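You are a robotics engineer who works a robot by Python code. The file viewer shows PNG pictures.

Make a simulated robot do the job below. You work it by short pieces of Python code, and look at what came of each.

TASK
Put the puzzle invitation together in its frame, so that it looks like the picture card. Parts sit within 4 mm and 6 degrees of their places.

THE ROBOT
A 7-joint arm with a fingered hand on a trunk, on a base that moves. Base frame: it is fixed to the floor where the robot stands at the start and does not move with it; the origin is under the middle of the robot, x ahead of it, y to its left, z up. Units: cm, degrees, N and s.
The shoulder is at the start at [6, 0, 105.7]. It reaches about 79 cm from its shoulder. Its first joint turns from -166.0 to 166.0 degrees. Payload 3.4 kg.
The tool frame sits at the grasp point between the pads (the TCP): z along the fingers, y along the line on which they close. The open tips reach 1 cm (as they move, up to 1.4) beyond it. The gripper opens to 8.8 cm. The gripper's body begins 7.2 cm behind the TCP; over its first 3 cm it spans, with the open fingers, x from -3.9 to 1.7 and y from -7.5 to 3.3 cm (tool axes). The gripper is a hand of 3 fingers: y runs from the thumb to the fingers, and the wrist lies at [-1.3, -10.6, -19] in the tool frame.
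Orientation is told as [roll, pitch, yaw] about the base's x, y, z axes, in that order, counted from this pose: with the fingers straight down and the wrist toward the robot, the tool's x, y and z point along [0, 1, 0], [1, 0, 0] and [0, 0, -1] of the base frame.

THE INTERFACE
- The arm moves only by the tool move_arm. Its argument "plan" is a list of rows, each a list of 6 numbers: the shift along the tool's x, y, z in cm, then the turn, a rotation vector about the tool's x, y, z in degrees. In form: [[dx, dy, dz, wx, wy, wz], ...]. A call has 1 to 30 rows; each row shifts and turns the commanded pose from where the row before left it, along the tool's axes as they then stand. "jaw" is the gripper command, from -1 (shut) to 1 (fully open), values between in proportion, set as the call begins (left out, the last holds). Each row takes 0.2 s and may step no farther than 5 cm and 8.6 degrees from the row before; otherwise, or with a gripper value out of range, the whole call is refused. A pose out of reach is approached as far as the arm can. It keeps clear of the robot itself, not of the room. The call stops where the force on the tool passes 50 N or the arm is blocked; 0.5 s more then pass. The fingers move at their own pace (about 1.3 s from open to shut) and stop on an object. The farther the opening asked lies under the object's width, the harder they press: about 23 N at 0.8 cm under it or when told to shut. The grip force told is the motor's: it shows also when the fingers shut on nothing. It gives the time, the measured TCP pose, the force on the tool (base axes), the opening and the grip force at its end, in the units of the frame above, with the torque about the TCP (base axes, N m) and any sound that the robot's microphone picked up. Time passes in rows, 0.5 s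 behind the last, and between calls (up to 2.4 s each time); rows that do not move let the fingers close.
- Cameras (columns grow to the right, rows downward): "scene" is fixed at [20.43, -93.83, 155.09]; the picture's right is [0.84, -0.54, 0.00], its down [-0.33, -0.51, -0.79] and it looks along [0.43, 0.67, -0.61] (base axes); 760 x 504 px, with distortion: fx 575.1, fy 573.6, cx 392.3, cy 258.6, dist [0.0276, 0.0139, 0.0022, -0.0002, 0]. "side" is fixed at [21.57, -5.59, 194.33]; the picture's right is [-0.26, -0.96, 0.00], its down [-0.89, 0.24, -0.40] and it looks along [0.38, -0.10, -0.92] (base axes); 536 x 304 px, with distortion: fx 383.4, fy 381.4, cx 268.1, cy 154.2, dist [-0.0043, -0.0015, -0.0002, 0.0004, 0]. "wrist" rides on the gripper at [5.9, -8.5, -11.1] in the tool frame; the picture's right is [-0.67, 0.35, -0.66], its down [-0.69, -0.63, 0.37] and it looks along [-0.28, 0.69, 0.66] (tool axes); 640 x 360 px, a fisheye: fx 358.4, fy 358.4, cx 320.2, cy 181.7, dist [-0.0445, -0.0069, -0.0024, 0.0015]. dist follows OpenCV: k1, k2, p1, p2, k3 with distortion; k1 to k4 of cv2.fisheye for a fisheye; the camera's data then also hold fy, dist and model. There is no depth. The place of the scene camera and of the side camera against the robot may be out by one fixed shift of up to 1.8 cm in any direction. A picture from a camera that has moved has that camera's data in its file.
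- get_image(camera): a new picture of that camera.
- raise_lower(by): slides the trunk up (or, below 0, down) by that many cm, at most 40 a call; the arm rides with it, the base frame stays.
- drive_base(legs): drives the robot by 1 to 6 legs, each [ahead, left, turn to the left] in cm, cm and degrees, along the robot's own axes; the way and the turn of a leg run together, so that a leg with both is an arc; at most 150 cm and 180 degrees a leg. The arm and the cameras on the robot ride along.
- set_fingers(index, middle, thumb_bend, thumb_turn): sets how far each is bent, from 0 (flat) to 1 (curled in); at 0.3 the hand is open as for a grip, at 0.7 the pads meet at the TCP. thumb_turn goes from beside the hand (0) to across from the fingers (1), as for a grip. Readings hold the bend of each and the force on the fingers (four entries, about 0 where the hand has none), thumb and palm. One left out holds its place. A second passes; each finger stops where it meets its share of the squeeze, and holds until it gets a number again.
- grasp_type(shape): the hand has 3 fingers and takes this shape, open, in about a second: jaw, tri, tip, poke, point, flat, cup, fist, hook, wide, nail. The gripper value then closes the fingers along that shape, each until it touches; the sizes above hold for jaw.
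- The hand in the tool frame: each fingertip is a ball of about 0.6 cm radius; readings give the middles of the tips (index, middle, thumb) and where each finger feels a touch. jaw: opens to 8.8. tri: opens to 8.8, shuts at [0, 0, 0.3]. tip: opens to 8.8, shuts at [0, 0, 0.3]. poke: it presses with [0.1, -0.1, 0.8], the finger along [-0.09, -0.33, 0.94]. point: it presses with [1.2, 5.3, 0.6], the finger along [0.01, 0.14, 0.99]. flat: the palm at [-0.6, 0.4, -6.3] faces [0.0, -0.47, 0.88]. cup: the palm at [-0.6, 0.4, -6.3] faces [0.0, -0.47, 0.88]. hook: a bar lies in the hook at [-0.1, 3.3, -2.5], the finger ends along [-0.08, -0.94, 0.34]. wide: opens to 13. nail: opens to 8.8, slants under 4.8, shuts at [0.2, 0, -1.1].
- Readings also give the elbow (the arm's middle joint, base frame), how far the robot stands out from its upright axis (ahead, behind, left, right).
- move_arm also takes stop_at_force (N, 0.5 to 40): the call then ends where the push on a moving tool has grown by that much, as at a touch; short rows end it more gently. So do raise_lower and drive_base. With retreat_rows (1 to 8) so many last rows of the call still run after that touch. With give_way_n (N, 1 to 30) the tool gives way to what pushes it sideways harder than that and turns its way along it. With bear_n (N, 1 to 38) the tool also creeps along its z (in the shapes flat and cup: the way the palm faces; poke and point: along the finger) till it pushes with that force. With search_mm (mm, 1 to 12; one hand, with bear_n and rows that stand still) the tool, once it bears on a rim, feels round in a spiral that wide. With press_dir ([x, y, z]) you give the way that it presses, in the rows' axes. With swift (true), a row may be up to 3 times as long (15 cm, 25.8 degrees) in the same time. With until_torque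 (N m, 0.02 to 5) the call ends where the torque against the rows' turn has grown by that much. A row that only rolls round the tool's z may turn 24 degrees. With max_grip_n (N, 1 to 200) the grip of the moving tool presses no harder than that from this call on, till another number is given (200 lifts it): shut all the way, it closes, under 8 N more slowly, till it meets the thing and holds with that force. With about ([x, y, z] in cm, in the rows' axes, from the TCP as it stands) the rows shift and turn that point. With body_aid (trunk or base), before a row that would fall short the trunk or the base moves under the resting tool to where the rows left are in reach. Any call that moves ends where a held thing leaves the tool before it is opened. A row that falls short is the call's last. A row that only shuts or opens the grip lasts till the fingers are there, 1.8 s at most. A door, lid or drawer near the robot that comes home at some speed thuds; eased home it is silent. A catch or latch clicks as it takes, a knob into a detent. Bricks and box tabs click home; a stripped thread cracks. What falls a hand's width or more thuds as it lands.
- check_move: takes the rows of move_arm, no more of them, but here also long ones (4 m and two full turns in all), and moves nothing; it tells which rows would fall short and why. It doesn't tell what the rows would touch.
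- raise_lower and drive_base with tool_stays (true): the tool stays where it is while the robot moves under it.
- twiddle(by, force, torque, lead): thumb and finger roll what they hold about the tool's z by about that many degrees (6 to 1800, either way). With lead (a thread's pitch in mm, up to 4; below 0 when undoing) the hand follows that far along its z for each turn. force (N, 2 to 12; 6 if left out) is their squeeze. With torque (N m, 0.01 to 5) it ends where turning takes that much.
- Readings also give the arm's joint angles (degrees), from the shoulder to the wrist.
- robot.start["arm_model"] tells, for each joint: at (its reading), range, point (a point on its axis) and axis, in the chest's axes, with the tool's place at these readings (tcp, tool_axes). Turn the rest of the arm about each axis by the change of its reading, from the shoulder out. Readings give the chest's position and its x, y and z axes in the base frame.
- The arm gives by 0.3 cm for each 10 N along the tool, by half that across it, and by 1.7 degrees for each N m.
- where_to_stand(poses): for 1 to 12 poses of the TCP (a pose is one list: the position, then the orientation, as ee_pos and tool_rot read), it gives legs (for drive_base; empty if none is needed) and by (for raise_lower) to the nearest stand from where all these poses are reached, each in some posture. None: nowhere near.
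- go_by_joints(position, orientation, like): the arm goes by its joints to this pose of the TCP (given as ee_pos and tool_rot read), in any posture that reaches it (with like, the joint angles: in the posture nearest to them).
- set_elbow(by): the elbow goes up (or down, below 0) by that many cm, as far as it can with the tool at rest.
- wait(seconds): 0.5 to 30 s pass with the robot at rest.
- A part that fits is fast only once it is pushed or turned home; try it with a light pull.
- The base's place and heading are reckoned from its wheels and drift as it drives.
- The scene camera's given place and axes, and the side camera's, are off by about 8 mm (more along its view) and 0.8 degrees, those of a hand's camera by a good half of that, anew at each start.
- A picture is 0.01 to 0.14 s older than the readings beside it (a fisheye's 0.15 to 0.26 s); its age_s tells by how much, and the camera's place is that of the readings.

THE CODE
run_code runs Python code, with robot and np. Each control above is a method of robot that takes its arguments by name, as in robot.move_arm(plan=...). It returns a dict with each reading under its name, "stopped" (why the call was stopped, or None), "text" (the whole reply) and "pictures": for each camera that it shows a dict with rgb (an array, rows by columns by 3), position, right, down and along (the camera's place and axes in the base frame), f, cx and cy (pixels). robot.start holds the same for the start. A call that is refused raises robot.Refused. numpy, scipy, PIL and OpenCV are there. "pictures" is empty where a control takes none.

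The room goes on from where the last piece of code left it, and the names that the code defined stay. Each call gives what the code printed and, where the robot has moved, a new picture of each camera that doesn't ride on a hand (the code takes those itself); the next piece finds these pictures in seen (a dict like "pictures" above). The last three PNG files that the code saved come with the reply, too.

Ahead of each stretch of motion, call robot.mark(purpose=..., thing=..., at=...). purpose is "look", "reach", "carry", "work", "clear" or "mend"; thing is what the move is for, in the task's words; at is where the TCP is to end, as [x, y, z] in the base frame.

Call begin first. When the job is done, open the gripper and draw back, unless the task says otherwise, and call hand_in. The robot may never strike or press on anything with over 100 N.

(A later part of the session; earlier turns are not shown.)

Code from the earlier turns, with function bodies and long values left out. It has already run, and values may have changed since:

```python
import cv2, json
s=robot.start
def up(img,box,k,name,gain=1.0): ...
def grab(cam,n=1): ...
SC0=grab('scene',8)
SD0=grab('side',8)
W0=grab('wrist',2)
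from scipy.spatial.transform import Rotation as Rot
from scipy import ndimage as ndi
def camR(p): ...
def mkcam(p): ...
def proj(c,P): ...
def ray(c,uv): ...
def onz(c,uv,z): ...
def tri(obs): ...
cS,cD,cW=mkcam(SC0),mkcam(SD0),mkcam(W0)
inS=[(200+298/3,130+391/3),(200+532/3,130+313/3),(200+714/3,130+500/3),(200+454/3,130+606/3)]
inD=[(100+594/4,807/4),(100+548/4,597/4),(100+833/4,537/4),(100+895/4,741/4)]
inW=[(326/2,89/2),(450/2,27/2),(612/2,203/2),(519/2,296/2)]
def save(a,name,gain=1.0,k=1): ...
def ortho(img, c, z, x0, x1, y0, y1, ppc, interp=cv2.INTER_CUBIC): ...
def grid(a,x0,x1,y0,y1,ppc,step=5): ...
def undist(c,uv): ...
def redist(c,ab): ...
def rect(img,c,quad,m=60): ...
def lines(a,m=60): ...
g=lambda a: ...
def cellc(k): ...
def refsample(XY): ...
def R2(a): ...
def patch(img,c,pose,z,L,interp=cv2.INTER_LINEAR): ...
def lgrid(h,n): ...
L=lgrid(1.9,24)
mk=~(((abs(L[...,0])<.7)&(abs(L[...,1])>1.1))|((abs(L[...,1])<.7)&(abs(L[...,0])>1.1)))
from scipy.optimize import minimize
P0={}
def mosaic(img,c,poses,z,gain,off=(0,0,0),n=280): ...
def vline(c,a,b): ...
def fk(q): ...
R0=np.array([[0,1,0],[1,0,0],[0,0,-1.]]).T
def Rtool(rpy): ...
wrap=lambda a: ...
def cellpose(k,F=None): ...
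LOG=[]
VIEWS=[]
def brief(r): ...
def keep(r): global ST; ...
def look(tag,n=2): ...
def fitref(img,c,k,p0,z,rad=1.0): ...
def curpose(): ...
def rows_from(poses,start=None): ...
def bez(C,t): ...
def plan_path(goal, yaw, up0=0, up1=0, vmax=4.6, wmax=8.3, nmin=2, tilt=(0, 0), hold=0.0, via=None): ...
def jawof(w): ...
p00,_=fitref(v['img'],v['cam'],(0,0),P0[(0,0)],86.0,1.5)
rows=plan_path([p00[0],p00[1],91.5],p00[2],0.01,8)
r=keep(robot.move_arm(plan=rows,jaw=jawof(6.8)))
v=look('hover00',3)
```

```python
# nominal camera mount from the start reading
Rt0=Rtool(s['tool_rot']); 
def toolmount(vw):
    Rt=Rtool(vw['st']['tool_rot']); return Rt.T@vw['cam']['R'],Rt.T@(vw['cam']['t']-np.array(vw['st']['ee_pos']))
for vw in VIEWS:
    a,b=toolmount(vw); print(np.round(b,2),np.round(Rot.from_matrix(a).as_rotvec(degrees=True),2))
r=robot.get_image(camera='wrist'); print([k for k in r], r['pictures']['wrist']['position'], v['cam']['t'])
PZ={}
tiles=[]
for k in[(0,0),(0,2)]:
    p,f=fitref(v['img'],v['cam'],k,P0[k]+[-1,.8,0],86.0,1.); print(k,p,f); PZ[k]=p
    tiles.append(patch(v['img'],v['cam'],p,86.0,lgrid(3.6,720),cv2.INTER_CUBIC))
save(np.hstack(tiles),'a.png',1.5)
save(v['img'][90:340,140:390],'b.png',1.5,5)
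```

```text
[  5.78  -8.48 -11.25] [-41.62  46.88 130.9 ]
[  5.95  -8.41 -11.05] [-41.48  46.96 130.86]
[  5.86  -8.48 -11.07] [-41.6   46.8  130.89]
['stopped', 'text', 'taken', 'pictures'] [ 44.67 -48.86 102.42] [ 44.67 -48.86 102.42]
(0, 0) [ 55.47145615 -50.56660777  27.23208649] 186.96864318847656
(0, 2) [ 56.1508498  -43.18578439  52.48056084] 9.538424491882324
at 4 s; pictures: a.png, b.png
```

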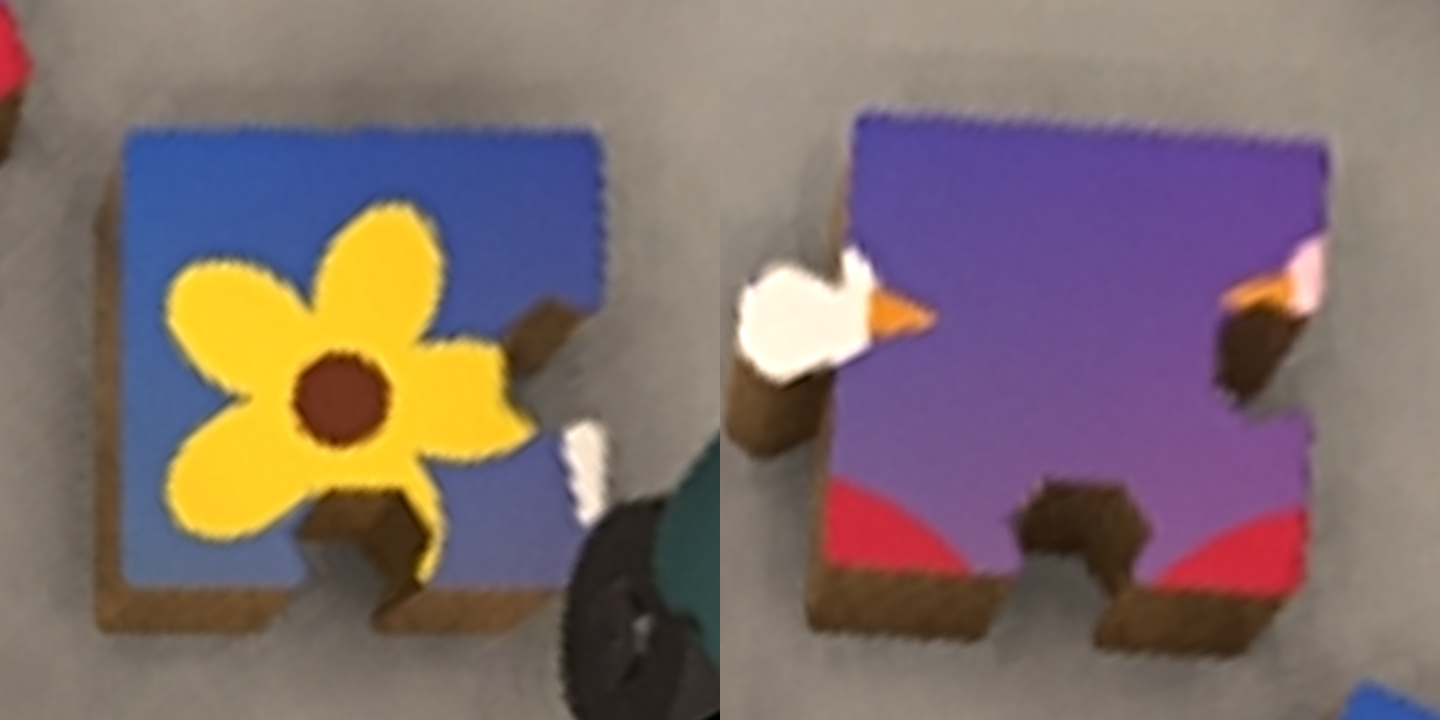

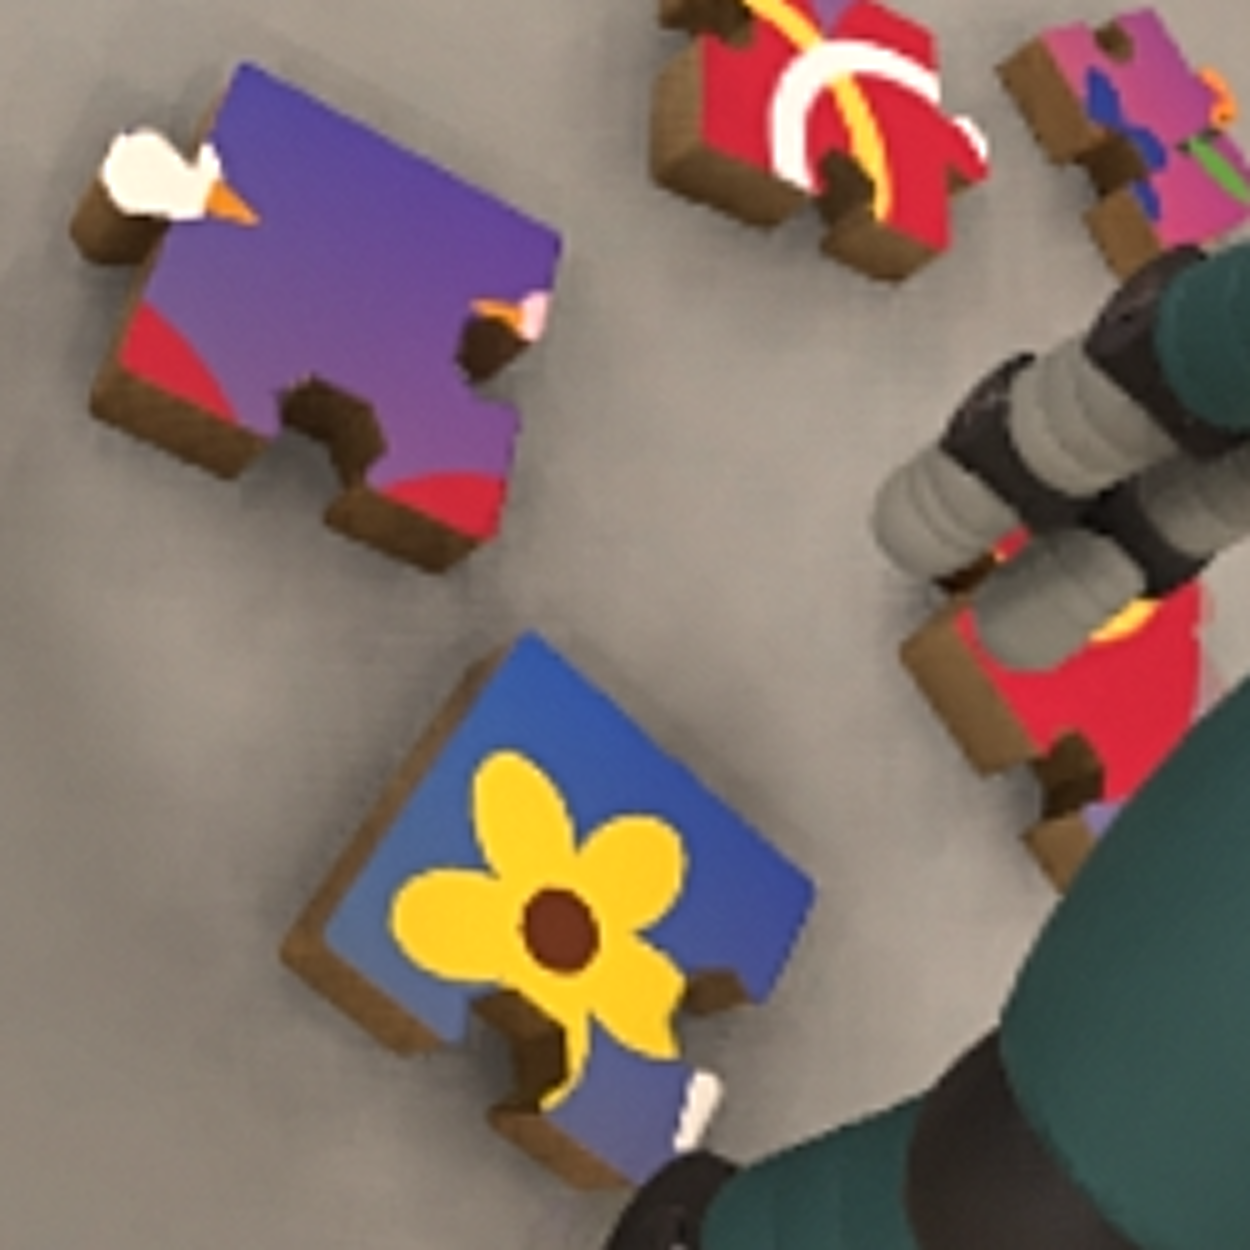

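```python
from scipy.sparse import lil_matrix
KEYS=[(r,c) for r in range(4) for c in range(5)]
def sides(k):
    r,c=k  # name, outward normal, tangent, sign, edge id
    return [('T',(1,0),(0,1),0 if r==0 else (1 if c%2==0 else -1),('h',r-1,c)),
            ('L',(0,1),(-1,0),0 if c==0 else (1 if r%2==0 else -1),('v',r,c-1)),
            ('B',(-1,0),(0,-1),0 if r==3 else (-1 if c%2==0 else 1),('h',r,c)),
            ('R',(0,-1),(1,0),0 if c==4 else (-1 if r%2==0 else 1),('v',r,c))]
G={}  # all model numbers
G['size']=np.array([4.35,4.55])      # piece body X,Y
G['knob']=np.array([.41,.565,.52,.27,.95]); G['sock']=np.array([.5,.665,.5,.36,.95])
G['zp']=np.array([86.7]); G['th']=np.array([1.2])
G['fr']=np.array([60.9,-19.2,-2.2]); G['fin']=np.array([17.6,23.1]); G['fout']=np.array([22.9,27.2]); G['zf']=np.array([86.6]); G['zfl']=np.array([85.6])
offs={('v',0,0):-.15,('v',0,1):.25,('v',0,2):-.1,('v',0,3):-.15,('v',1,0):.3,('v',1,1):.15,('v',1,2):.1,('v',1,3):.15,('v',2,0):-.15,('v',2,1):-.25,('v',2,2):.2,('v',2,3):-.15,('v',3,0):.1,('v',3,1):.25,('v',3,2):.0,('v',3,3):.1,
('h',0,0):-.05,('h',0,1):.35,('h',0,2):-.05,('h',0,3):-.1,('h',0,4):.2,('h',1,0):-.1,('h',1,1):.15,('h',1,2):-.3,('h',1,3):-.35,('h',1,4):-.3,('h',2,0):-.3,('h',2,1):-.1,('h',2,2):0,('h',2,3):-.35,('h',2,4):.1}
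for e,o in offs.items(): G[e]=np.array([o],float)
def poly(k,G=G):
    h=G['size']/2; V=[]
    for nm,n,t,sg,e in sides(k):
        n=np.array(n,float);t=np.array(t,float); hn=abs(n)@h; ht=abs(t)@h
        V.append(n*hn-t*ht)
        if sg:
            a0,a1,h1,a2,h2=G['knob'] if sg>0 else G['sock']; c0=n*hn+abs(t)*G[e][0]
            for a,b in[(-a0,0),(-a1,h1),(-a2,h2),(a2,h2),(a1,h1),(a0,0)]: V.append(c0+t*a+n*b*sg)
    return np.array(V)   # counter-clockwise
def rectpoly(d): 
    h=np.array(d)/2; return np.array([(h[0],-h[1]),(h[0],h[1]),(-h[0],h[1]),(-h[0],-h[1])])
def samples(V,step,margin):
    I=[];F=[]
    for i in range(len(V)):
        l=np.linalg.norm(V[(i+1)%len(V)]-V[i]); mg=min(margin,l*.35); n=max(1,int((l-2*mg)/step)+1)
        for f in (mg+(np.arange(n)+.5)/n*(l-2*mg))/l: I.append(i);F.append(f)
    return np.array(I),np.array(F)
def ptsof(V,I,F):
    a=V[I];b=V[(I+1)%len(V)]; t=b-a; t=t/np.linalg.norm(t,axis=1)[:,None]
    return a+(b-a)*F[:,None],t
def place(Q,pose,z):
    # pose: x,y,theta[,dz,tiltX,tiltY]
    Q=np.asarray(Q,float); Q3=np.concatenate([Q,np.zeros(Q.shape[:-1]+(1,))],-1) if Q.shape[-1]==2 else Q
    R=Rot.from_euler('z',pose[2],degrees=True).as_matrix(); dz=0
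    if len(pose)>3: dz=pose[3]; R=R@Rot.from_rotvec([pose[4],pose[5],0],degrees=True).as_matrix()
    return Q3@R.T+np.array([pose[0],pose[1],z+dz])
def samp(img,uv):
    sh=uv.shape[:-1]; u=uv.reshape(1,-1,2).astype(np.float64)
    return np.stack([ndi.map_coordinates(img[...,c],[u[0,:,1],u[0,:,0]],order=1,mode='nearest') for c in range(img.shape[2])],-1).reshape(sh+(img.shape[2],))
def findedge(img,uv,nrm,tan,rad,w=1.8):
    # position of the strongest colour step along each normal, to a part of a pixel
    d=np.arange(-rad-w-1,rad+w+1.001,.2)
    pr=sum(samp(img,uv[:,None]+nrm[:,None]*d[None,:,None]+tan[:,None]*q) for q in(-.7,0,.7))/3
    gm=np.linalg.norm(ndi.gaussian_filter1d(pr,3,axis=1,order=1),axis=2)
    gm=gm*np.exp(-.5*(d/(rad*.9))**2)*(abs(d)<=rad)
    j=gm.argmax(1); ar=np.arange(len(j)); iw=int(round(w/.2))
    ci=np.mean([pr[ar,j-iw-q] for q in(0,2,4)],0); co=np.mean([pr[ar,j+iw+q] for q in(0,2,4)],0)
    dc=co-ci; con=np.linalg.norm(dc,axis=1)
    win=pr[ar[:,None],j[:,None]+np.arange(-iw,iw+1)[None]]
    a=np.einsum('ijk,ik->ij',win-ci[:,None],dc)/(con**2+1e-6)[:,None]
    off=np.linalg.norm(win-ci[:,None]-a[...,None]*dc[:,None],axis=2).max(1)/(con+1e-6)
    s_=np.sum(1-np.clip(a,-.3,1.3),1)*.2-(iw+.5)*.2
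    ok=(con>14)&(off<.35)&(abs(s_)<.7)&(a.min(1)>-.45)&(a.max(1)<1.45)
    return d[j]+s_,ok,ci,co
def camp(c,d):
    c=dict(c); c['t']=c['t']+d[:3]; c['R']=Rot.from_rotvec(d[3:6],degrees=True).as_matrix()@c['R']; return c
def draw(img,c,polys,box=None,k=4,gain=1.4):
    x0,y0,x1,y1=box or (0,0,img.shape[1],img.shape[0])
    a=cv2.resize(np.clip(img[y0:y1,x0:x1]*gain,0,255).astype(np.uint8),None,fx=k,fy=k,interpolation=cv2.INTER_CUBIC)
    for P,col in polys:
        P=np.concatenate([np.linspace(P[i],P[(i+1)%len(P)],14) for i in range(len(P))])
        uv=(proj(c,P)-[x0,y0]+.5)*k-.5
        if np.abs(uv).max()<20000: cv2.polylines(a,[np.round(uv*16).astype(np.int32)],True,col,1,cv2.LINE_AA,4)
    return a
for k in KEYS: G[k]=P0[k]+[-.9,.85,0]
VS=dict(tag='scene',img=SC0['rgb'],cam=cS); VD=dict(tag='side',img=SD0['rgb'],cam=cD)
# texture fits of each piece in each view give point matches for a first bundle
def inview(c,P,img,mg=12):
    uv=proj(c,P); return ((np.asarray(P)-c['t'])@c['R'][:,2]>0).all() and (uv>mg).all() and (uv[...,0]<img.shape[1]-mg).all() and (uv[...,1]<img.shape[0]-mg).all()
use={'scene':KEYS,'side':KEYS,'start':[(0,1),(0,4),(3,4),(3,3),(1,4),(0,0)],'drive':[(3,4),(3,3),(1,4),(1,2),(1,1),(3,0),(0,2),(0,0),(2,1)],'hover00':[(3,3),(1,4),(1,2),(0,2),(0,0)]}
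ALLV=[VS,VD]+VIEWS; MATCH=[]
for vw in ALLV:
    for k in use[vw['tag']]:
        p0=P0[k]+{'scene':[-.7,.1,0],'side':[0,0,0]}.get(vw['tag'],[-.9,.85,0])
        p,f=fitref(vw['img'],vw['cam'],k,p0,86.2,1.0 if vw['tag'] in('scene','side') else 1.5)
        MATCH.append((vw['tag'],k,proj(vw['cam'],np.r_[p[:2],86.2])))
        if vw['tag'] not in('scene','side'): print(vw['tag'],k,np.round(p-P0[k],2),round(f))
```

```text
start (0, 1) [-1.04  0.96 -0.66] 62
start (0, 4) [-1.26  0.74 -0.33] 101
start (3, 4) [-1.18  0.76 -0.2 ] 212
start (3, 3) [-1.16  0.66  0.62] 240
start (1, 4) [-1.06  0.62 -0.6 ] 55
start (0, 0) [-1.04  0.48  0.61] 152
drive (3, 4) [-1.09  1.02  0.08] 88
drive (3, 3) [-1.12  0.95  0.38] 122
drive (1, 4) [-1.06  0.92 -1.02] 32
drive (1, 2) [-1.06  0.95 -0.27] 124
drive (1, 1) [-1.06  0.87 -0.37] 21
drive (3, 0) [-1.09  0.82  0.7 ] 24
drive (0, 2) [-1.18  0.84 -0.2 ] 5
drive (0, 0) [-1.15  0.87  0.62] 37
drive (2, 1) [-1.28  0.88  2.15] 21
hover00 (3, 3) [-0.36  0.98  0.32] 132
hover00 (1, 4) [-0.3   0.87 -0.27] 36
hover00 (1, 2) [-0.49  0.97 -0.46] 157
hover00 (0, 2) [-0.89  0.81  0.84] 9
hover00 (0, 0) [-0.83  0.7   0.21] 169
at 4 s; pictures: none, as the robot has not moved
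```

```python
G['mount']=np.zeros(6)
for vw in ALLV: G['cam',vw['tag']]=np.zeros(6)
Rm0=np.array([[-0.6708,0.3469,-0.6555],[-0.6842,-0.6305,0.3664],[-0.2861,0.6943,0.6603]]).T
u_,_,vt_=np.linalg.svd(Rm0);Rm0=u_@vt_; tm0=np.array([5.87,-8.48,-11.12])
VT={vw['tag']:vw for vw in ALLV}
def camof(tag,G=G):
    vw=VT[tag]; c=vw['cam']
    if c['model']!='fisheye': return camp(c,G['cam',tag])
    Rt,pt=toolof(tag,G); c=dict(c); mo=G['mount']
    c['R']=Rt@Rot.from_rotvec(mo[3:],degrees=True).as_matrix()@Rm0; c['t']=pt+Rt@(tm0+mo[:3]); return c
def toolof(tag,G=G):
    c=VT[tag]['cam']; Rt=c['R']@Rm0.T; pt=c['t']-Rt@tm0; d=G['cam',tag]
    return Rot.from_rotvec(d[3:],degrees=True).as_matrix()@Rt,pt+d[:3]
def solve(blocks,free,loss='soft_l1',it=12,verbose=False):
    # blocks: (function of G, keys it depends on, robust?) ; Gauss-Newton with block-wise numeric Jacobians
    idx={};n=0
    for k in free: idx[k]=n;n+=len(G[k]); G[k]=np.array(G[k],float)
    for _ in range(it):
        H=np.zeros((n,n));b=np.zeros(n);tot=0;cnt=0
        for fn,deps,rob in blocks:
            ks=[k for k in dict.fromkeys(deps) if k in idx]
            if not ks: continue
            r0=fn(G); cols=[];ii=[]
            for k in ks:
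                for j in range(len(G[k])):
                    o=G[k][j];G[k][j]=o+1e-4;cols.append((fn(G)-r0)/1e-4);G[k][j]=o;ii.append(idx[k]+j)
            J=np.array(cols).T; w=1/(1+(r0/rob)**2) if rob else np.ones(len(r0))
            H[np.ix_(ii,ii)]+=J.T@(J*w[:,None]); b[ii]+=J.T@(w*r0); tot+=(w*r0*r0).sum();cnt+=len(r0)
        dx=-np.linalg.solve(H+1e-6*np.eye(n),b)
        for k in free: G[k]=G[k]+dx[idx[k]:idx[k]+len(G[k])]
        if np.abs(dx).max()<2e-3: break
    sd=np.sqrt(np.diag(np.linalg.inv(H+1e-6*np.eye(n))))
    if verbose: print('rms',np.sqrt(tot/cnt),'n',cnt,'it',_)
    return {k:sd[idx[k]:idx[k]+len(G[k])] for k in free}
def prior(k,val,sig):
    val=np.array(val,float);sig=np.array(sig,float); return (lambda G:(G[k]-val)/sig,[k],0)
def campriors(tags):
    B=[]
    for t in tags:
        sg={'scene':[1.5]*3+[.8]*3,'side':[1.5]*3+[.8]*3,'start':[.4,.4,.1,.15,.15,.4]}.get(t,[.07]*3+[.12]*3)
        B.append(prior(('cam',t),np.zeros(6),sg))
    return B
Bk=campriors(VT)+[prior('mount',np.zeros(6),[.35]*3+[.4]*3)]
for tag,k,uv in MATCH:
    Bk.append((lambda G,tag=tag,k=k,uv=uv:(proj(camof(tag,G),np.r_[G[k][:2],G['zp']])-uv)/.5,[('cam',tag),'mount',k,'zp'],2))
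sd=solve(Bk,[('cam',t) for t in VT]+['mount','zp']+KEYS,verbose=True)
for k in['zp','mount']+[('cam',t) for t in VT]: print(k,np.round(G[k],2),np.round(sd[k],2))
pts=np.array([tri([(camof('scene'),np.array(a)-.5),(camof('side'),np.array(b)-.5),(camof('start'),np.array(c)-.5)])[0] for a,b,c in zip(inS,inD,inW)]); print(pts)
G['fr'][:2]=pts.mean(0)[:2]; G['zf'][0]=pts[:,2].mean(); G['zfl'][0]=G['zf'][0]-1
def allpolys(keys=KEYS):
    return [(place(poly(k),G[k],G['zp'][0]),(0,255,0)) for k in keys]+[(place(rectpoly(G[q]),G['fr'],G['zf'][0]),(255,0,0)) for q in('fin','fout')]
save(draw(VT['hover00']['img'],camof('hover00'),allpolys([(3,3),(1,4),(1,2),(0,2),(0,0),(1,1)]),(40,0,420,360),4),'a.png')
```

```text
rms 0.25240754408502025 n 156 it 3
zp [86.74] [0.39]
mount [-0.07  0.33  0.08 -0.31  0.05 -0.02] [0.26 0.25 0.34 0.18 0.21 0.29]
('cam', 'scene') [ 0.16  1.13  0.88 -0.18  0.24 -0.15] [0.5  0.42 0.61 0.19 0.22 0.32]
('cam', 'side') [-0.42  0.37  0.52  0.23  0.15 -0.05] [0.82 0.84 0.72 0.39 0.41 0.33]
('cam', 'start') [ 0.13  0.15 -0.02  0.04 -0.02 -0.06] [0.2  0.24 0.09 0.13 0.12 0.21]
('cam', 'drive') [ 0.   -0.03  0.02 -0.04 -0.03 -0.02] [0.07 0.07 0.07 0.11 0.11 0.1 ]
('cam', 'hover00') [-0.01  0.03 -0.01  0.01  0.03  0.02] [0.07 0.07 0.07 0.12 0.11 0.1 ]
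[[ 53.14750643  -7.50567838  86.71370245]
 [ 70.5722185   -8.08381686  86.69571403]
 [ 69.51178888 -31.17991558  86.76531398]
 [ 52.12149208 -30.30727052  86.78284289]]
at 4 s; pictures: a.png
```

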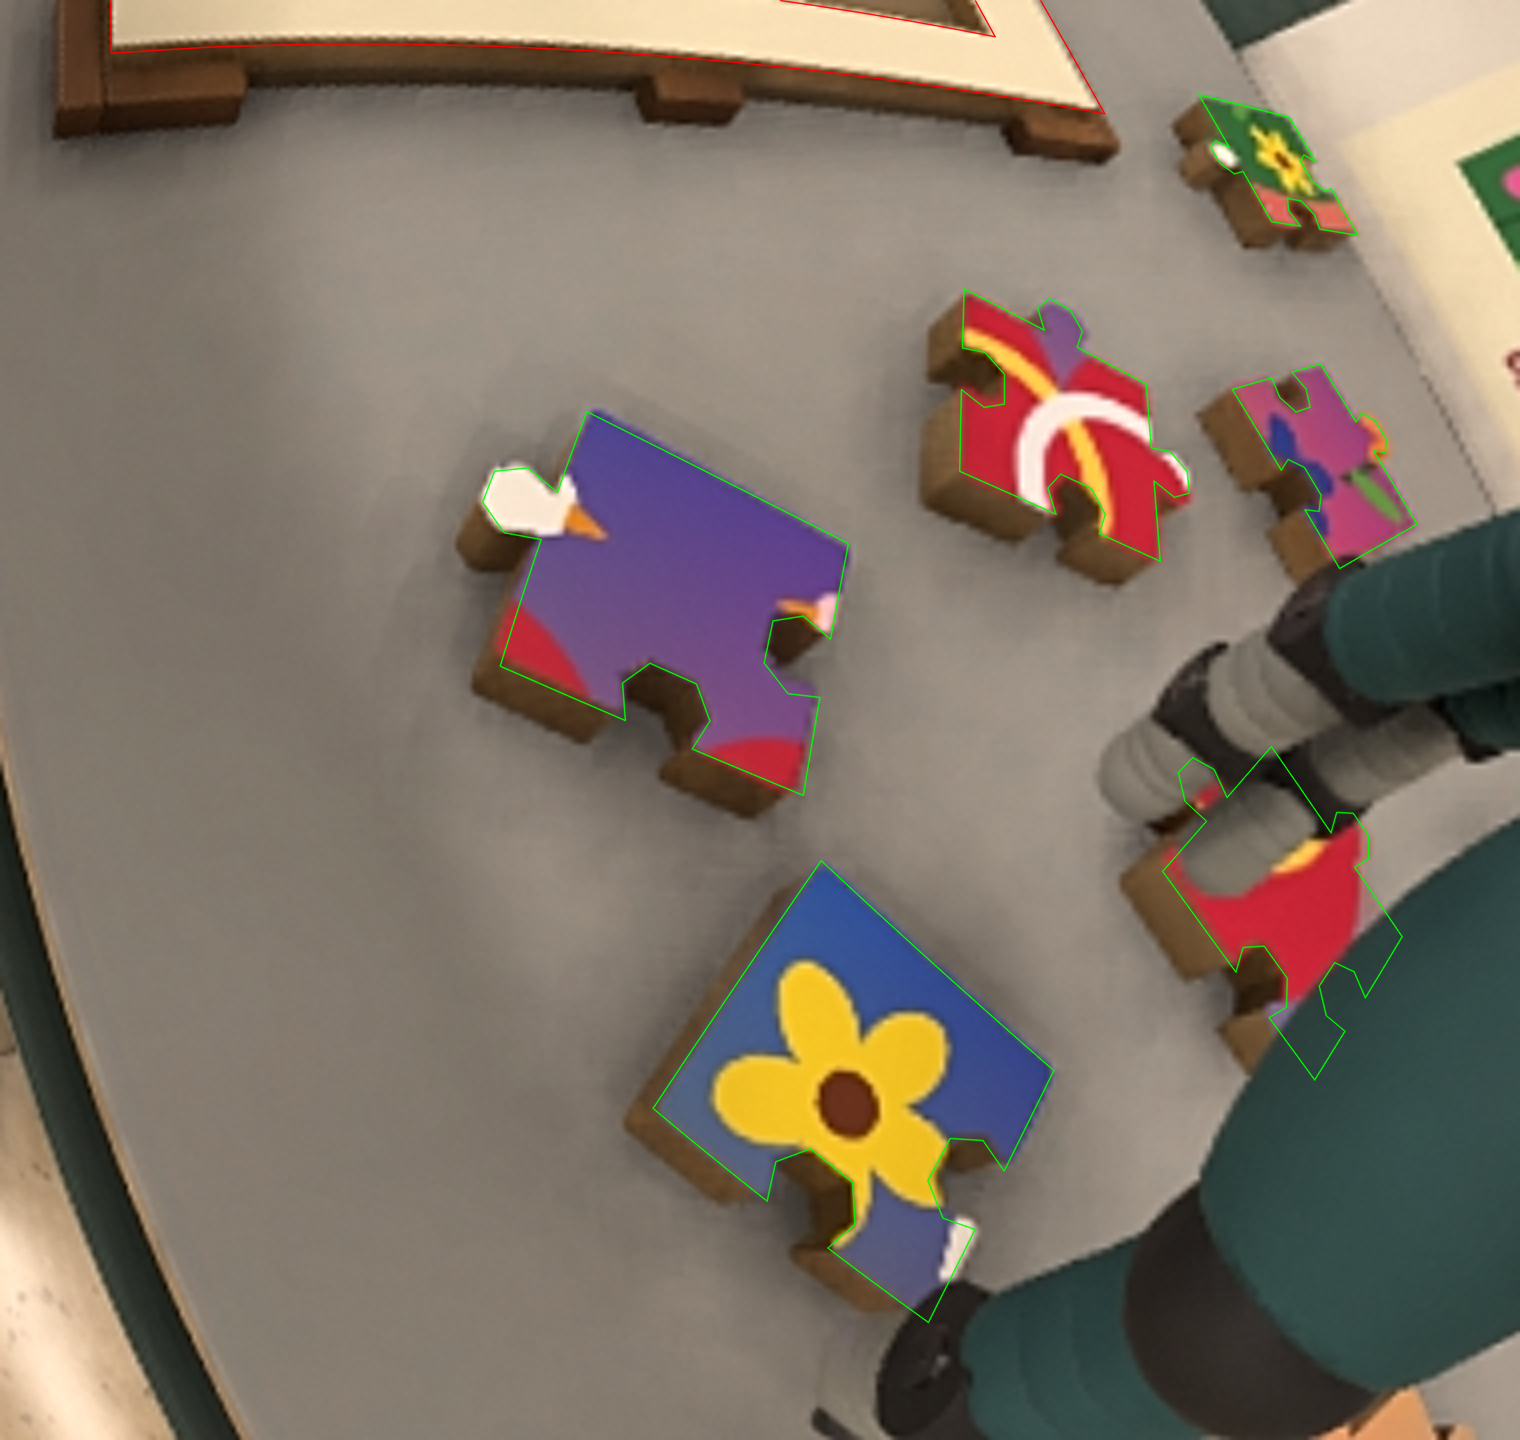

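```python
from matplotlib.path import Path as MPath
```

```text
Traceback (most recent call last):
  File "code15", line 2, in <module>
    from matplotlib.path import Path as MPath
ModuleNotFoundError: No module named 'matplotlib'
at 4 s; pictures: none, as the robot has not moved
```

```python
def toolcam(G=G):
    mo=G['mount']; c=dict(cW); c['R']=Rot.from_rotvec(mo[3:],degrees=True).as_matrix()@Rm0; c['t']=tm0+mo[:3]; return c
def handmask(vw):
    M=np.zeros(vw['img'].shape[:2],np.uint8)
    if vw['cam']['model']!='fisheye': return vw.get('mask',M)
    cv2.fillPoly(M,[np.array([(316,360),(316,300),(334,286),(340,260),(363,230),(398,201),(403,188),(420,133),(428,117),(450,114),(490,126),(620,212),(640,186),(640,360)])],1)
    c=toolcam(); tips=np.array(vw['st']['fingertips'])
    def cap(a,b,ra,rb):
        for f in np.linspace(0,1,14):
            p=a+(b-a)*f; uv=proj(c,p); cv2.circle(M,(int(uv[0]),int(uv[1])),int(358*(ra+(rb-ra)*f)/np.linalg.norm(p-c['t'])+3),1,-1)
    for t in tips[:2]:
        pip=np.array([t[0],1.2+t[1]*.62,-3.6]); cap(t,pip,.65,.85); cap(pip,np.array([t[0],1.8,-7.]),.85,.9)
    t=tips[2]; j=t+[0,-.1,-1.7]; cap(t,j,.65,.8); cap(j,np.array([0,-2.2+t[1]*.25,-4.6]),.8,.95)
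    return M
def inpoly(V,Q):
    x,y=Q[...,0],Q[...,1]; ins=np.zeros(x.shape,bool)
    for i in range(len(V)):
        a,b=V[i],V[(i+1)%len(V)]
        if a[1]!=b[1]: ins^=((a[1]>y)!=(b[1]>y))&(x<(b[0]-a[0])*(y-a[1])/(b[1]-a[1])+a[0])
    return ins
def objmodel(ob,pk,part):
    # returns polygon function, world placement function, dependencies
    if ob in('fin','fout'):
        pf=lambda G:rectpoly(G[ob]); zk='zf' if part=='top' else 'zfl'
        return pf,(lambda G,Q:place(Q,G['fr'],G[zk][0])),[ob,'fr',zk]
    deps=['size','knob','sock',pk]+[e for _,_,_,sg,e in sides(ob) if sg]
    pf=lambda G:poly(ob,G)
    return pf,(lambda G,Q:world(G,pk,np.c_[Q,np.full(len(Q),0 if part=='top' else -G['th'][0])])),deps+posedeps(pk)+(['th'] if part!='top' else [])
def posedeps(pk):
    if pk[0]=='in': return ['fr','zin']
    if pk[0]=='held': return [('cam',pk[1])]
    return ['zp']
def world(G,pk,Q):
    if pk[0]=='in':   # pose relative to the frame
        return place(place(Q,G[pk],0),G['fr'],G['zin'][0])
    if pk[0]=='held': # pose relative to the tool, in axes (tool y, tool x, -tool z)
        Rt,pt=toolof(pk[1],G); return place(Q,G[pk],0)@(Rt@R0.T).T+pt
    return place(Q,G[pk],G['zp'][0])
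G['zin']=np.array([86.9])
def edgeblock(tag,ob,pk=None,part='top',rad=2.5,sig=.35,extra=None,w=1.8,minpx=2.5):
    vw=VT[tag]; img=vw['img']; c=camof(tag); pk=pk or ob
    if 'hm' not in vw: vw['hm']=handmask(vw)
    pf,wf,deps=objmodel(ob,pk,part); V=pf(G)
    dist=np.linalg.norm(wf(G,V).mean(0)-c['t']); pxs=dist/c['f']
    I,F=samples(V,max(.1,2*pxs),max(.12,2.2*pxs)); Q,t=ptsof(V,I,F); n=np.c_[t[:,1],-t[:,0]]
    if ob=='fin': n=-n
    P=wf(G,Q); uv=proj(c,P); tu=proj(c,wf(G,Q+t*.02))-uv; sc=np.linalg.norm(tu,axis=1)/.02; tu/=np.linalg.norm(tu,axis=1)[:,None]
    nu=np.c_[tu[:,1],-tu[:,0]]; nu*=np.sign(np.sum(nu*(proj(c,wf(G,Q+n*.02))-uv),1))[:,None]
    el=np.linalg.norm(V[(I+1)%len(V)]-V[I],axis=1)*sc
    ok=(uv>7).all(1)&(uv[:,0]<img.shape[1]-8)&(uv[:,1]<img.shape[0]-8)&((P-c['t'])@c['R'][:,2]>0)&(el>minpx)
    iu=np.clip(np.round(uv).astype(int),0,[img.shape[1]-1,img.shape[0]-1]); hm=vw['hm'] if extra is None else vw['hm']|extra
    ok&=hm[iu[:,1],iu[:,0]]==0
    if part!='top':
        nw=wf(G,Q+n)-P; vd=c['t']-P; 
        top=proj(c,P+[0,0,1.]); ok&=(np.sum(nw*vd,1)>0)&(np.abs(np.sum((top-uv)*nu,1))>6)
        if ob not in('fin','fout'): ok&=el/sc>1.0
    if ok.sum()<3: return None
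    I,F,Q,n,uv,nu,tu=[a[ok] for a in(I,F,Q,n,uv,nu,tu)]
    d,ok,ci,co=findedge(img,uv,nu,tu,rad,w)
    if ob in('fin','fout') and part=='top': ok&=(ci.sum(1)>co.sum(1))&(ci[:,2]>.6*ci[:,0])&(ci[:,2]<.9*ci[:,0])&(ci[:,0]>110)
    elif part=='top':
        e=refsample((Q-n*np.maximum(.12,2*pxs))[None]+cellc(ob)*SCL())[0]
        e=e/e.sum(1)[:,None]; a=ci/ci.sum(1)[:,None]; ok&=np.abs(e-a).sum(1)<.22
    if ok.sum()<3: return None
    I,F,nu=I[ok],F[ok],nu[ok]; mpt=uv[ok]+nu*d[ok,None]
    def fn(G): return np.sum((proj(camof(tag,G),wf(G,ptsof(pf(G),I,F)[0]))-mpt)*nu,1)/sig
    fn.info=(tag,ob,part,mpt,I)
    return (fn,deps+[('cam',tag),'mount'],1.5)
def SCL(): return 1.0
EDG=list(offs)
use['hover00']=[(3,3),(1,4),(1,2),(0,2),(0,0),(1,1)]
for rad in(3,2,1.5):
    Bk=campriors(VT)+[prior('mount',np.zeros(6),[.35]*3+[.4]*3)]+[prior(e,[offs[e]],[.15]) for e in EDG]+[prior(k,G[k],[.5,.5,3]) for k in KEYS]
    EB=[]
    for tag in VT:
        sg=.3 if tag=='hover00' else .5
        for k in use[tag]:
            if tag!='side': EB.append(edgeblock(tag,k,rad=rad,sig=sg))
        for q in('fin','fout'): EB.append(edgeblock(tag,q,rad=rad,sig=sg*1.5))
    for k in[(0,0),(0,2),(1,2)]: EB.append(edgeblock('hover00',k,part='bot',rad=rad+1))
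    EB.append(edgeblock('scene','fin',part='bot',rad=rad))
    EB=[b for b in EB if b]
    for tag,k,uv in MATCH:
        if tag=='side': Bk.append((lambda G,tag=tag,k=k,uv=uv:(proj(camof(tag,G),np.r_[G[k][:2],G['zp']])-uv)/.3,[('cam',tag),'mount',k,'zp'],2))
    sd=solve(Bk+EB+[prior('zfl',G['zfl'],[1])],[('cam',t) for t in VT]+['mount','zp','th','size','knob','sock','fr','fin','fout','zf','zfl']+KEYS+EDG,verbose=True,it=4)
for k in['zp','th','size','knob','sock','fr','fin','fout','zf','zfl','mount']+[('cam',t) for t in VT]: print(k,np.round(G[k],3),np.round(sd[k],3))
def overlay(tag,polys,EB=(),box=None,k=4,gain=1.4):
    img=VT[tag]['img'].copy()
    if 'hm' in VT[tag]:
        hm=VT[tag]['hm']; img[hm>0]=img[hm>0]*.7+np.array([0,0,40])
    a=draw(img,camof(tag),polys,box,k,gain); x0,y0=(box or(0,0))[:2]
    for fn,_,_ in EB:
        if getattr(fn,'info',[0])[0]==tag:
            for p in fn.info[3]: cv2.circle(a,tuple(np.round((p-[x0,y0]+.5)*k-.5).astype(int).tolist()),1,(255,255,0),-1)
    return a
save(overlay('hover00',allpolys(use['hover00']),EB,(40,0,460,360),3),'a.png')
```

```text
rms 0.40970812720980687 n 3735 it 3
rms 0.39987798898238114 n 3820 it 3
rms 0.3934706270628421 n 3842 it 3
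zp [86.856] [0.347]
th [1.177] [0.007]
size [4.358 4.546] [0.013 0.014]
knob [0.32  0.602 0.594 0.264 0.95 ] [0.02  0.018 0.03  0.042 0.009]
sock [0.464 0.646 0.545 0.345 0.945] [0.012 0.01  0.021 0.02  0.005]
fr [ 61.398 -19.269  -2.291] [0.097 0.097 0.162]
fin [17.57 22.95] [0.051 0.06 ]
fout [22.734 26.889] [0.064 0.068]
zf [86.865] [0.347]
zfl [85.739] [1.]
mount [-0.226  0.359  0.086 -0.501  0.299 -0.033] [0.139 0.14  0.333 0.083 0.082 0.174]
('cam', 'scene') [ 0.111  1.255  0.953 -0.203  0.18  -0.232] [0.266 0.237 0.376 0.058 0.059 0.161]
('cam', 'side') [-0.63   0.109  0.549  0.369 -0.028 -0.069] [0.462 0.41  0.444 0.176 0.235 0.17 ]
('cam', 'start') [ 0.193  0.039 -0.075 -0.055 -0.002  0.006] [0.087 0.11  0.065 0.088 0.083 0.101]
('cam', 'drive') [-0.019 -0.059  0.041 -0.063  0.004 -0.024] [0.055 0.055 0.053 0.079 0.082 0.083]
('cam', 'hover00') [ 0.002  0.056 -0.007  0.134  0.022  0.026] [0.055 0.055 0.058 0.081 0.079 0.084]
at 4 s; pictures: a.png
```

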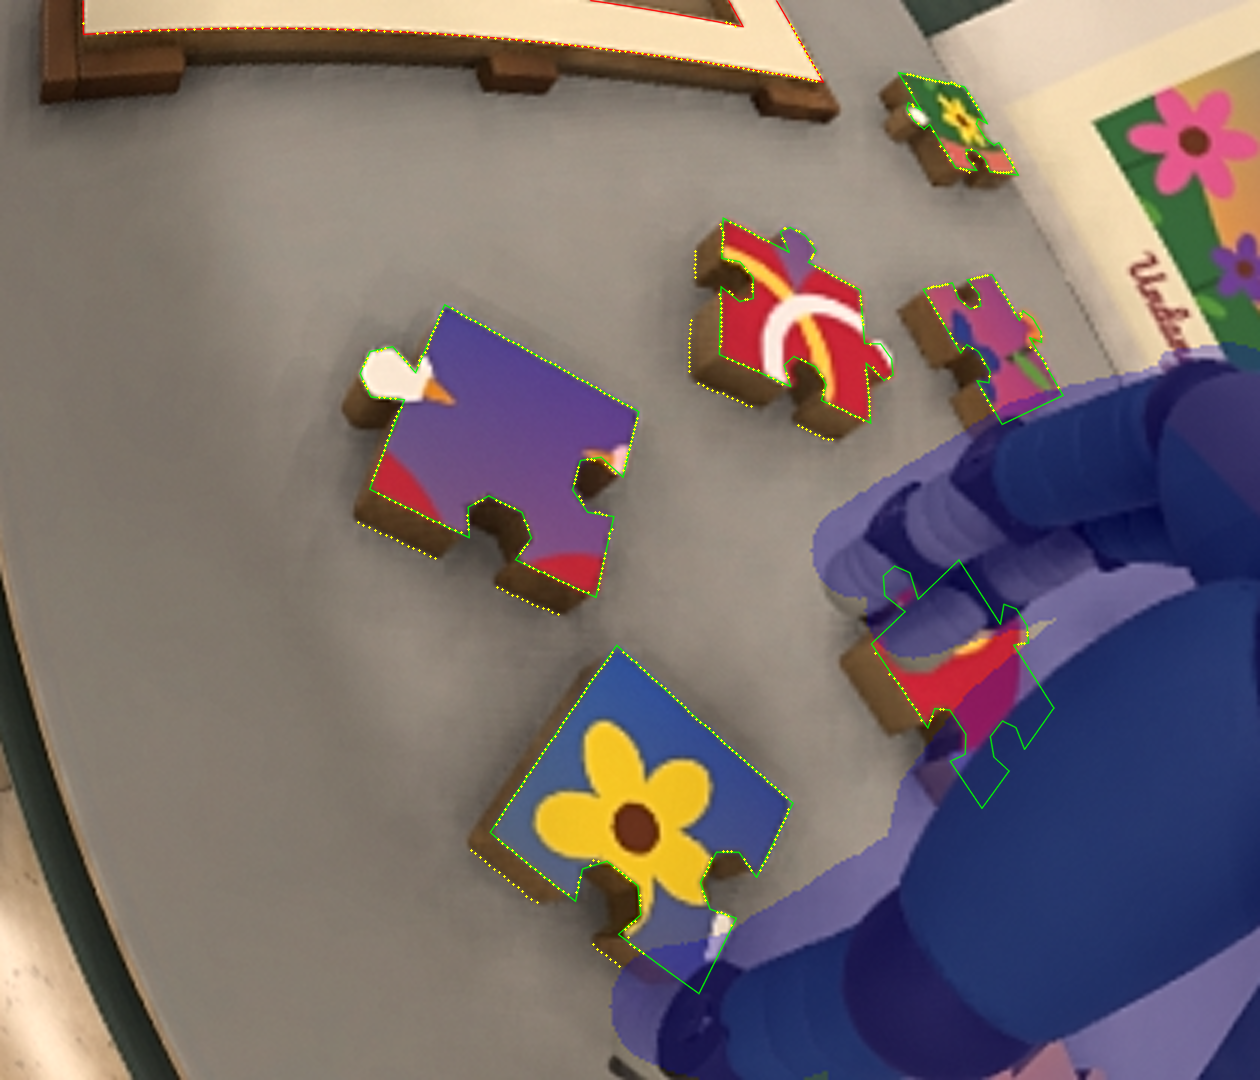

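```python
def tipdraw(vw,box,k=6,mo=None):
    x0,y0,x1,y1=box; a=cv2.resize(np.clip(vw['img'][y0:y1,x0:x1]*1.6,0,255).astype(np.uint8),None,fx=k,fy=k,interpolation=cv2.INTER_CUBIC)
    for col,mm in(((255,0,0),np.zeros(6)),((0,255,0),G['mount'] if mo is None else mo)):
        c=toolcam({'mount':mm})
        for t in np.array(vw['st']['fingertips']):
            vd=t-c['t'];D=np.linalg.norm(vd);vd/=D;e1=np.cross(vd,[0,0,1]);e1/=np.linalg.norm(e1);e2=np.cross(vd,e1)
            an=np.linspace(0,6.283,40)[:,None]; uv=(proj(c,t+.6*(np.cos(an)*e1+np.sin(an)*e2))-[x0,y0]+.5)*k-.5
            cv2.polylines(a,[np.round(uv).astype(np.int32)],True,col,1,cv2.LINE_AA)
    return a
save(np.hstack([tipdraw(VT['drive'],(220,140,400,360),4),tipdraw(VT['hover00'],(220,140,400,360),4)]),'a.png')
```

```text
at 4 s; pictures: a.png
```

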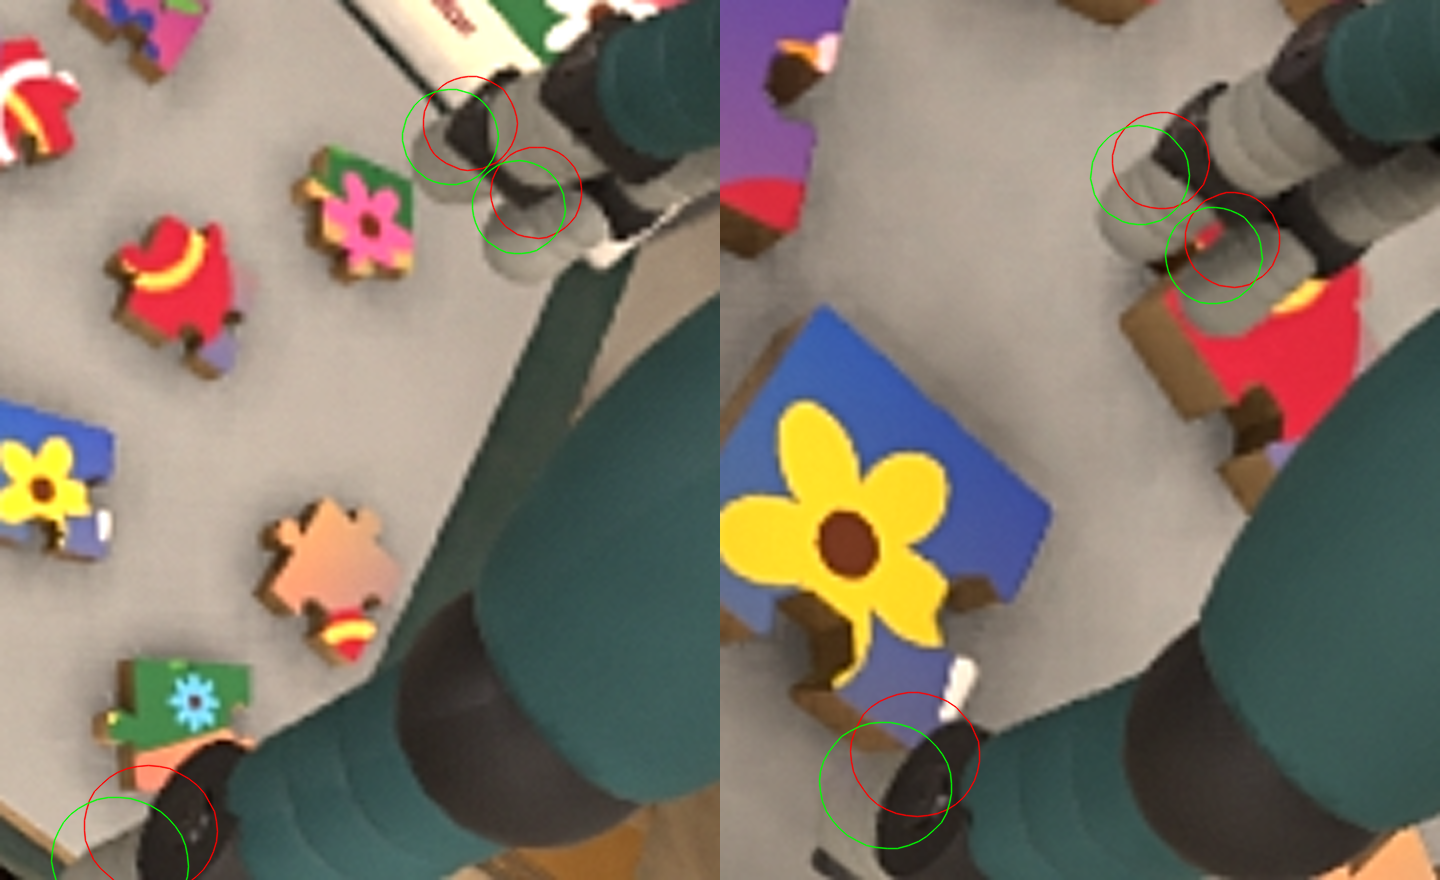

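```python
TIPOBS=[('drive',0,(333.5,179.3)),('drive',1,(351.8,200.3)),('hover00',0,(325.5,194.5)),('hover00',1,(345.5,212.8))]
def tipblocks(sig=1.5):
    return [(lambda G,t=np.array(VT[tag]['st']['fingertips'][i]),uv=np.array(uv):(proj(toolcam(G),t)-uv)/sig,['mount'],0) for tag,i,uv in TIPOBS]
print('before',G[(0,0)],G['zp'])
G_bak={k:v_.copy() for k,v_ in G.items()}
sd=solve(Bk+EB+tipblocks()+[prior('zfl',G['zfl'],[1])],[('cam',t) for t in VT]+['mount','zp','th','size','knob','sock','fr','fin','fout','zf','zfl']+KEYS+EDG,verbose=True,it=4)
for k in[(0,0),'zp','size','fr','fin','zf','mount']+[('cam',t) for t in VT]: print(k,np.round(G[k],3),np.round(sd[k],3))
print([np.round(b[0](G)*1.5,1) for b in tipblocks()])
print({e:round(G[e][0],2) for e in EDG})
print(toolof('hover00')[1], Rot.from_matrix(toolof('hover00')[0]@R0.T).as_euler('xyz',degrees=True))
```

```text
before [ 55.40845702 -50.32029219  26.91980867] [86.85563017]
rms 0.39882662965442217 n 3850 it 2
(0, 0) [ 55.501 -49.972  26.898] [0.118 0.062 0.174]
zp [87.044] [0.122]
size [4.336 4.523] [0.011 0.012]
fr [ 61.476 -19.069  -2.322] [0.093 0.072 0.158]
fin [17.479 22.846] [0.043 0.051]
zf [87.051] [0.123]
mount [ 0.085  0.644  0.023 -0.473  0.306 -0.023] [0.089 0.111 0.114 0.083 0.082 0.171]
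('cam', 'scene') [ 0.394  1.803  0.783 -0.182  0.198 -0.247] [0.246 0.164 0.223 0.058 0.059 0.157]
('cam', 'side') [-0.255  0.26   0.274  0.371  0.026 -0.098] [0.449 0.403 0.324 0.177 0.235 0.167]
('cam', 'start') [ 0.213 -0.019 -0.102 -0.066  0.002 -0.021] [0.087 0.109 0.065 0.088 0.083 0.1  ]
('cam', 'drive') [-0.079 -0.072  0.004 -0.067  0.033 -0.042] [0.052 0.054 0.052 0.079 0.081 0.083]
('cam', 'hover00') [ 0.042 -0.007  0.043  0.146  0.003  0.016] [0.053 0.052 0.056 0.08  0.079 0.083]
[array([0.2, 2.5]), array([-1. , -1.1]), array([ 0.6, -2.8]), array([-0.9, -1.1])]
{('v', 0, 0): np.float64(-0.08), ('v', 0, 1): np.float64(0.1), ('v', 0, 2): np.float64(0.05), ('v', 0, 3): np.float64(-0.15), ('v', 1, 0): np.float64(0.21), ('v', 1, 1): np.float64(0.32), ('v', 1, 2): np.float64(0.0), ('v', 1, 3): np.float64(0.02), ('v', 2, 0): np.float64(-0.17), ('v', 2, 1): np.float64(-0.17), ('v', 2, 2): np.float64(0.2), ('v', 2, 3): np.float64(-0.15), ('v', 3, 0): np.float64(0.08), ('v', 3, 1): np.float64(-0.15), ('v', 3, 2): np.float64(0.16), ('v', 3, 3): np.float64(-0.07), ('h', 0, 0): np.float64(0.01), ('h', 0, 1): np.float64(0.45), ('h', 0, 2): np.float64(-0.14), ('h', 0, 3): np.float64(-0.1), ('h', 0, 4): np.float64(0.2), ('h', 1, 0): np.float64(-0.1), ('h', 1, 1): np.float64(-0.02), ('h', 1, 2): np.float64(-0.22), ('h', 1, 3): np.float64(-0.32), ('h', 1, 4): np.float64(-0.36), ('h', 2, 0): np.float64(-0.39), ('h', 2, 1): np.float64(-0.03), ('h', 2, 2): np.float64(0.02), ('h', 2, 3): np.float64(-0.38), ('h', 2, 4): np.float64(0.18)}
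[ 54.97989005 -50.19203439  91.38001085] [ 0.11442943 -0.29898704 27.22561405]
at 4 s; pictures: none, as the robot has not moved
```

```python
def look(tag,n=2):
    assert tag not in VT
    p=grab('wrist',n); v=dict(tag=tag,img=p['rgb'],cam=mkcam(p),st=ST); VIEWS.append(v); VT[tag]=v; G['cam',tag]=np.zeros(6); return v
def lin(goal,rpy,fr):
    p,R=curpose(); Rg=Rtool(rpy); rv=Rot.from_matrix(Rg@R.T).as_rotvec(); goal=np.array(goal,float)
    fr=np.array(fr,float); fl=np.minimum(1,fr*1.6)
    return rows_from([(np.r_[(p+(goal-p)*a)[:2],(p+(goal-p)*f)[2]],Rot.from_rotvec(rv*a).as_matrix()@R) for f,a in zip(fr,fl)])
g=np.r_[np.array([55.47,-50.05])+R2(26.9)@[.1,0],87.0]
robot.mark(purpose='reach',thing='puzzle piece (top left corner)',at=g.tolist())
rows=lin(g,[0,0,26.9],[.12,.24,.36,.48,.6,.7,.8,.87,.93,.97,1])
r=keep(robot.move_arm(plan=rows,stop_at_force=3)); print(g); brief(r)
v=look('pre00',2); 
save(overlay('pre00',allpolys([(0,0),(0,2),(1,2)]),(),(140,60,460,360),4),'a.png')
```

```text
[ 55.55917975 -50.00475653  87.        ]
t 7.0 pos [55.6, -50.11, 87.06] rot [-0.2, 0.2, 27.2] F [-0.7, 0.0, 0.9] T [0.0, 0.03, 0.0] w 6.68 g 0.2 stop None
   q [36.2, 50.2, -39.9, 85.1, 70.4, 76.4, -126.7] tips [[0.53, 4.1, 0.28], [-0.86, 4.01, 0.26], [-0.05, -4.04, 0.21]] ff [0.0, 0.1, 0.1, 0.0, 0.0, 0.0]
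at 7 s; pictures: scene, side, a.png
```

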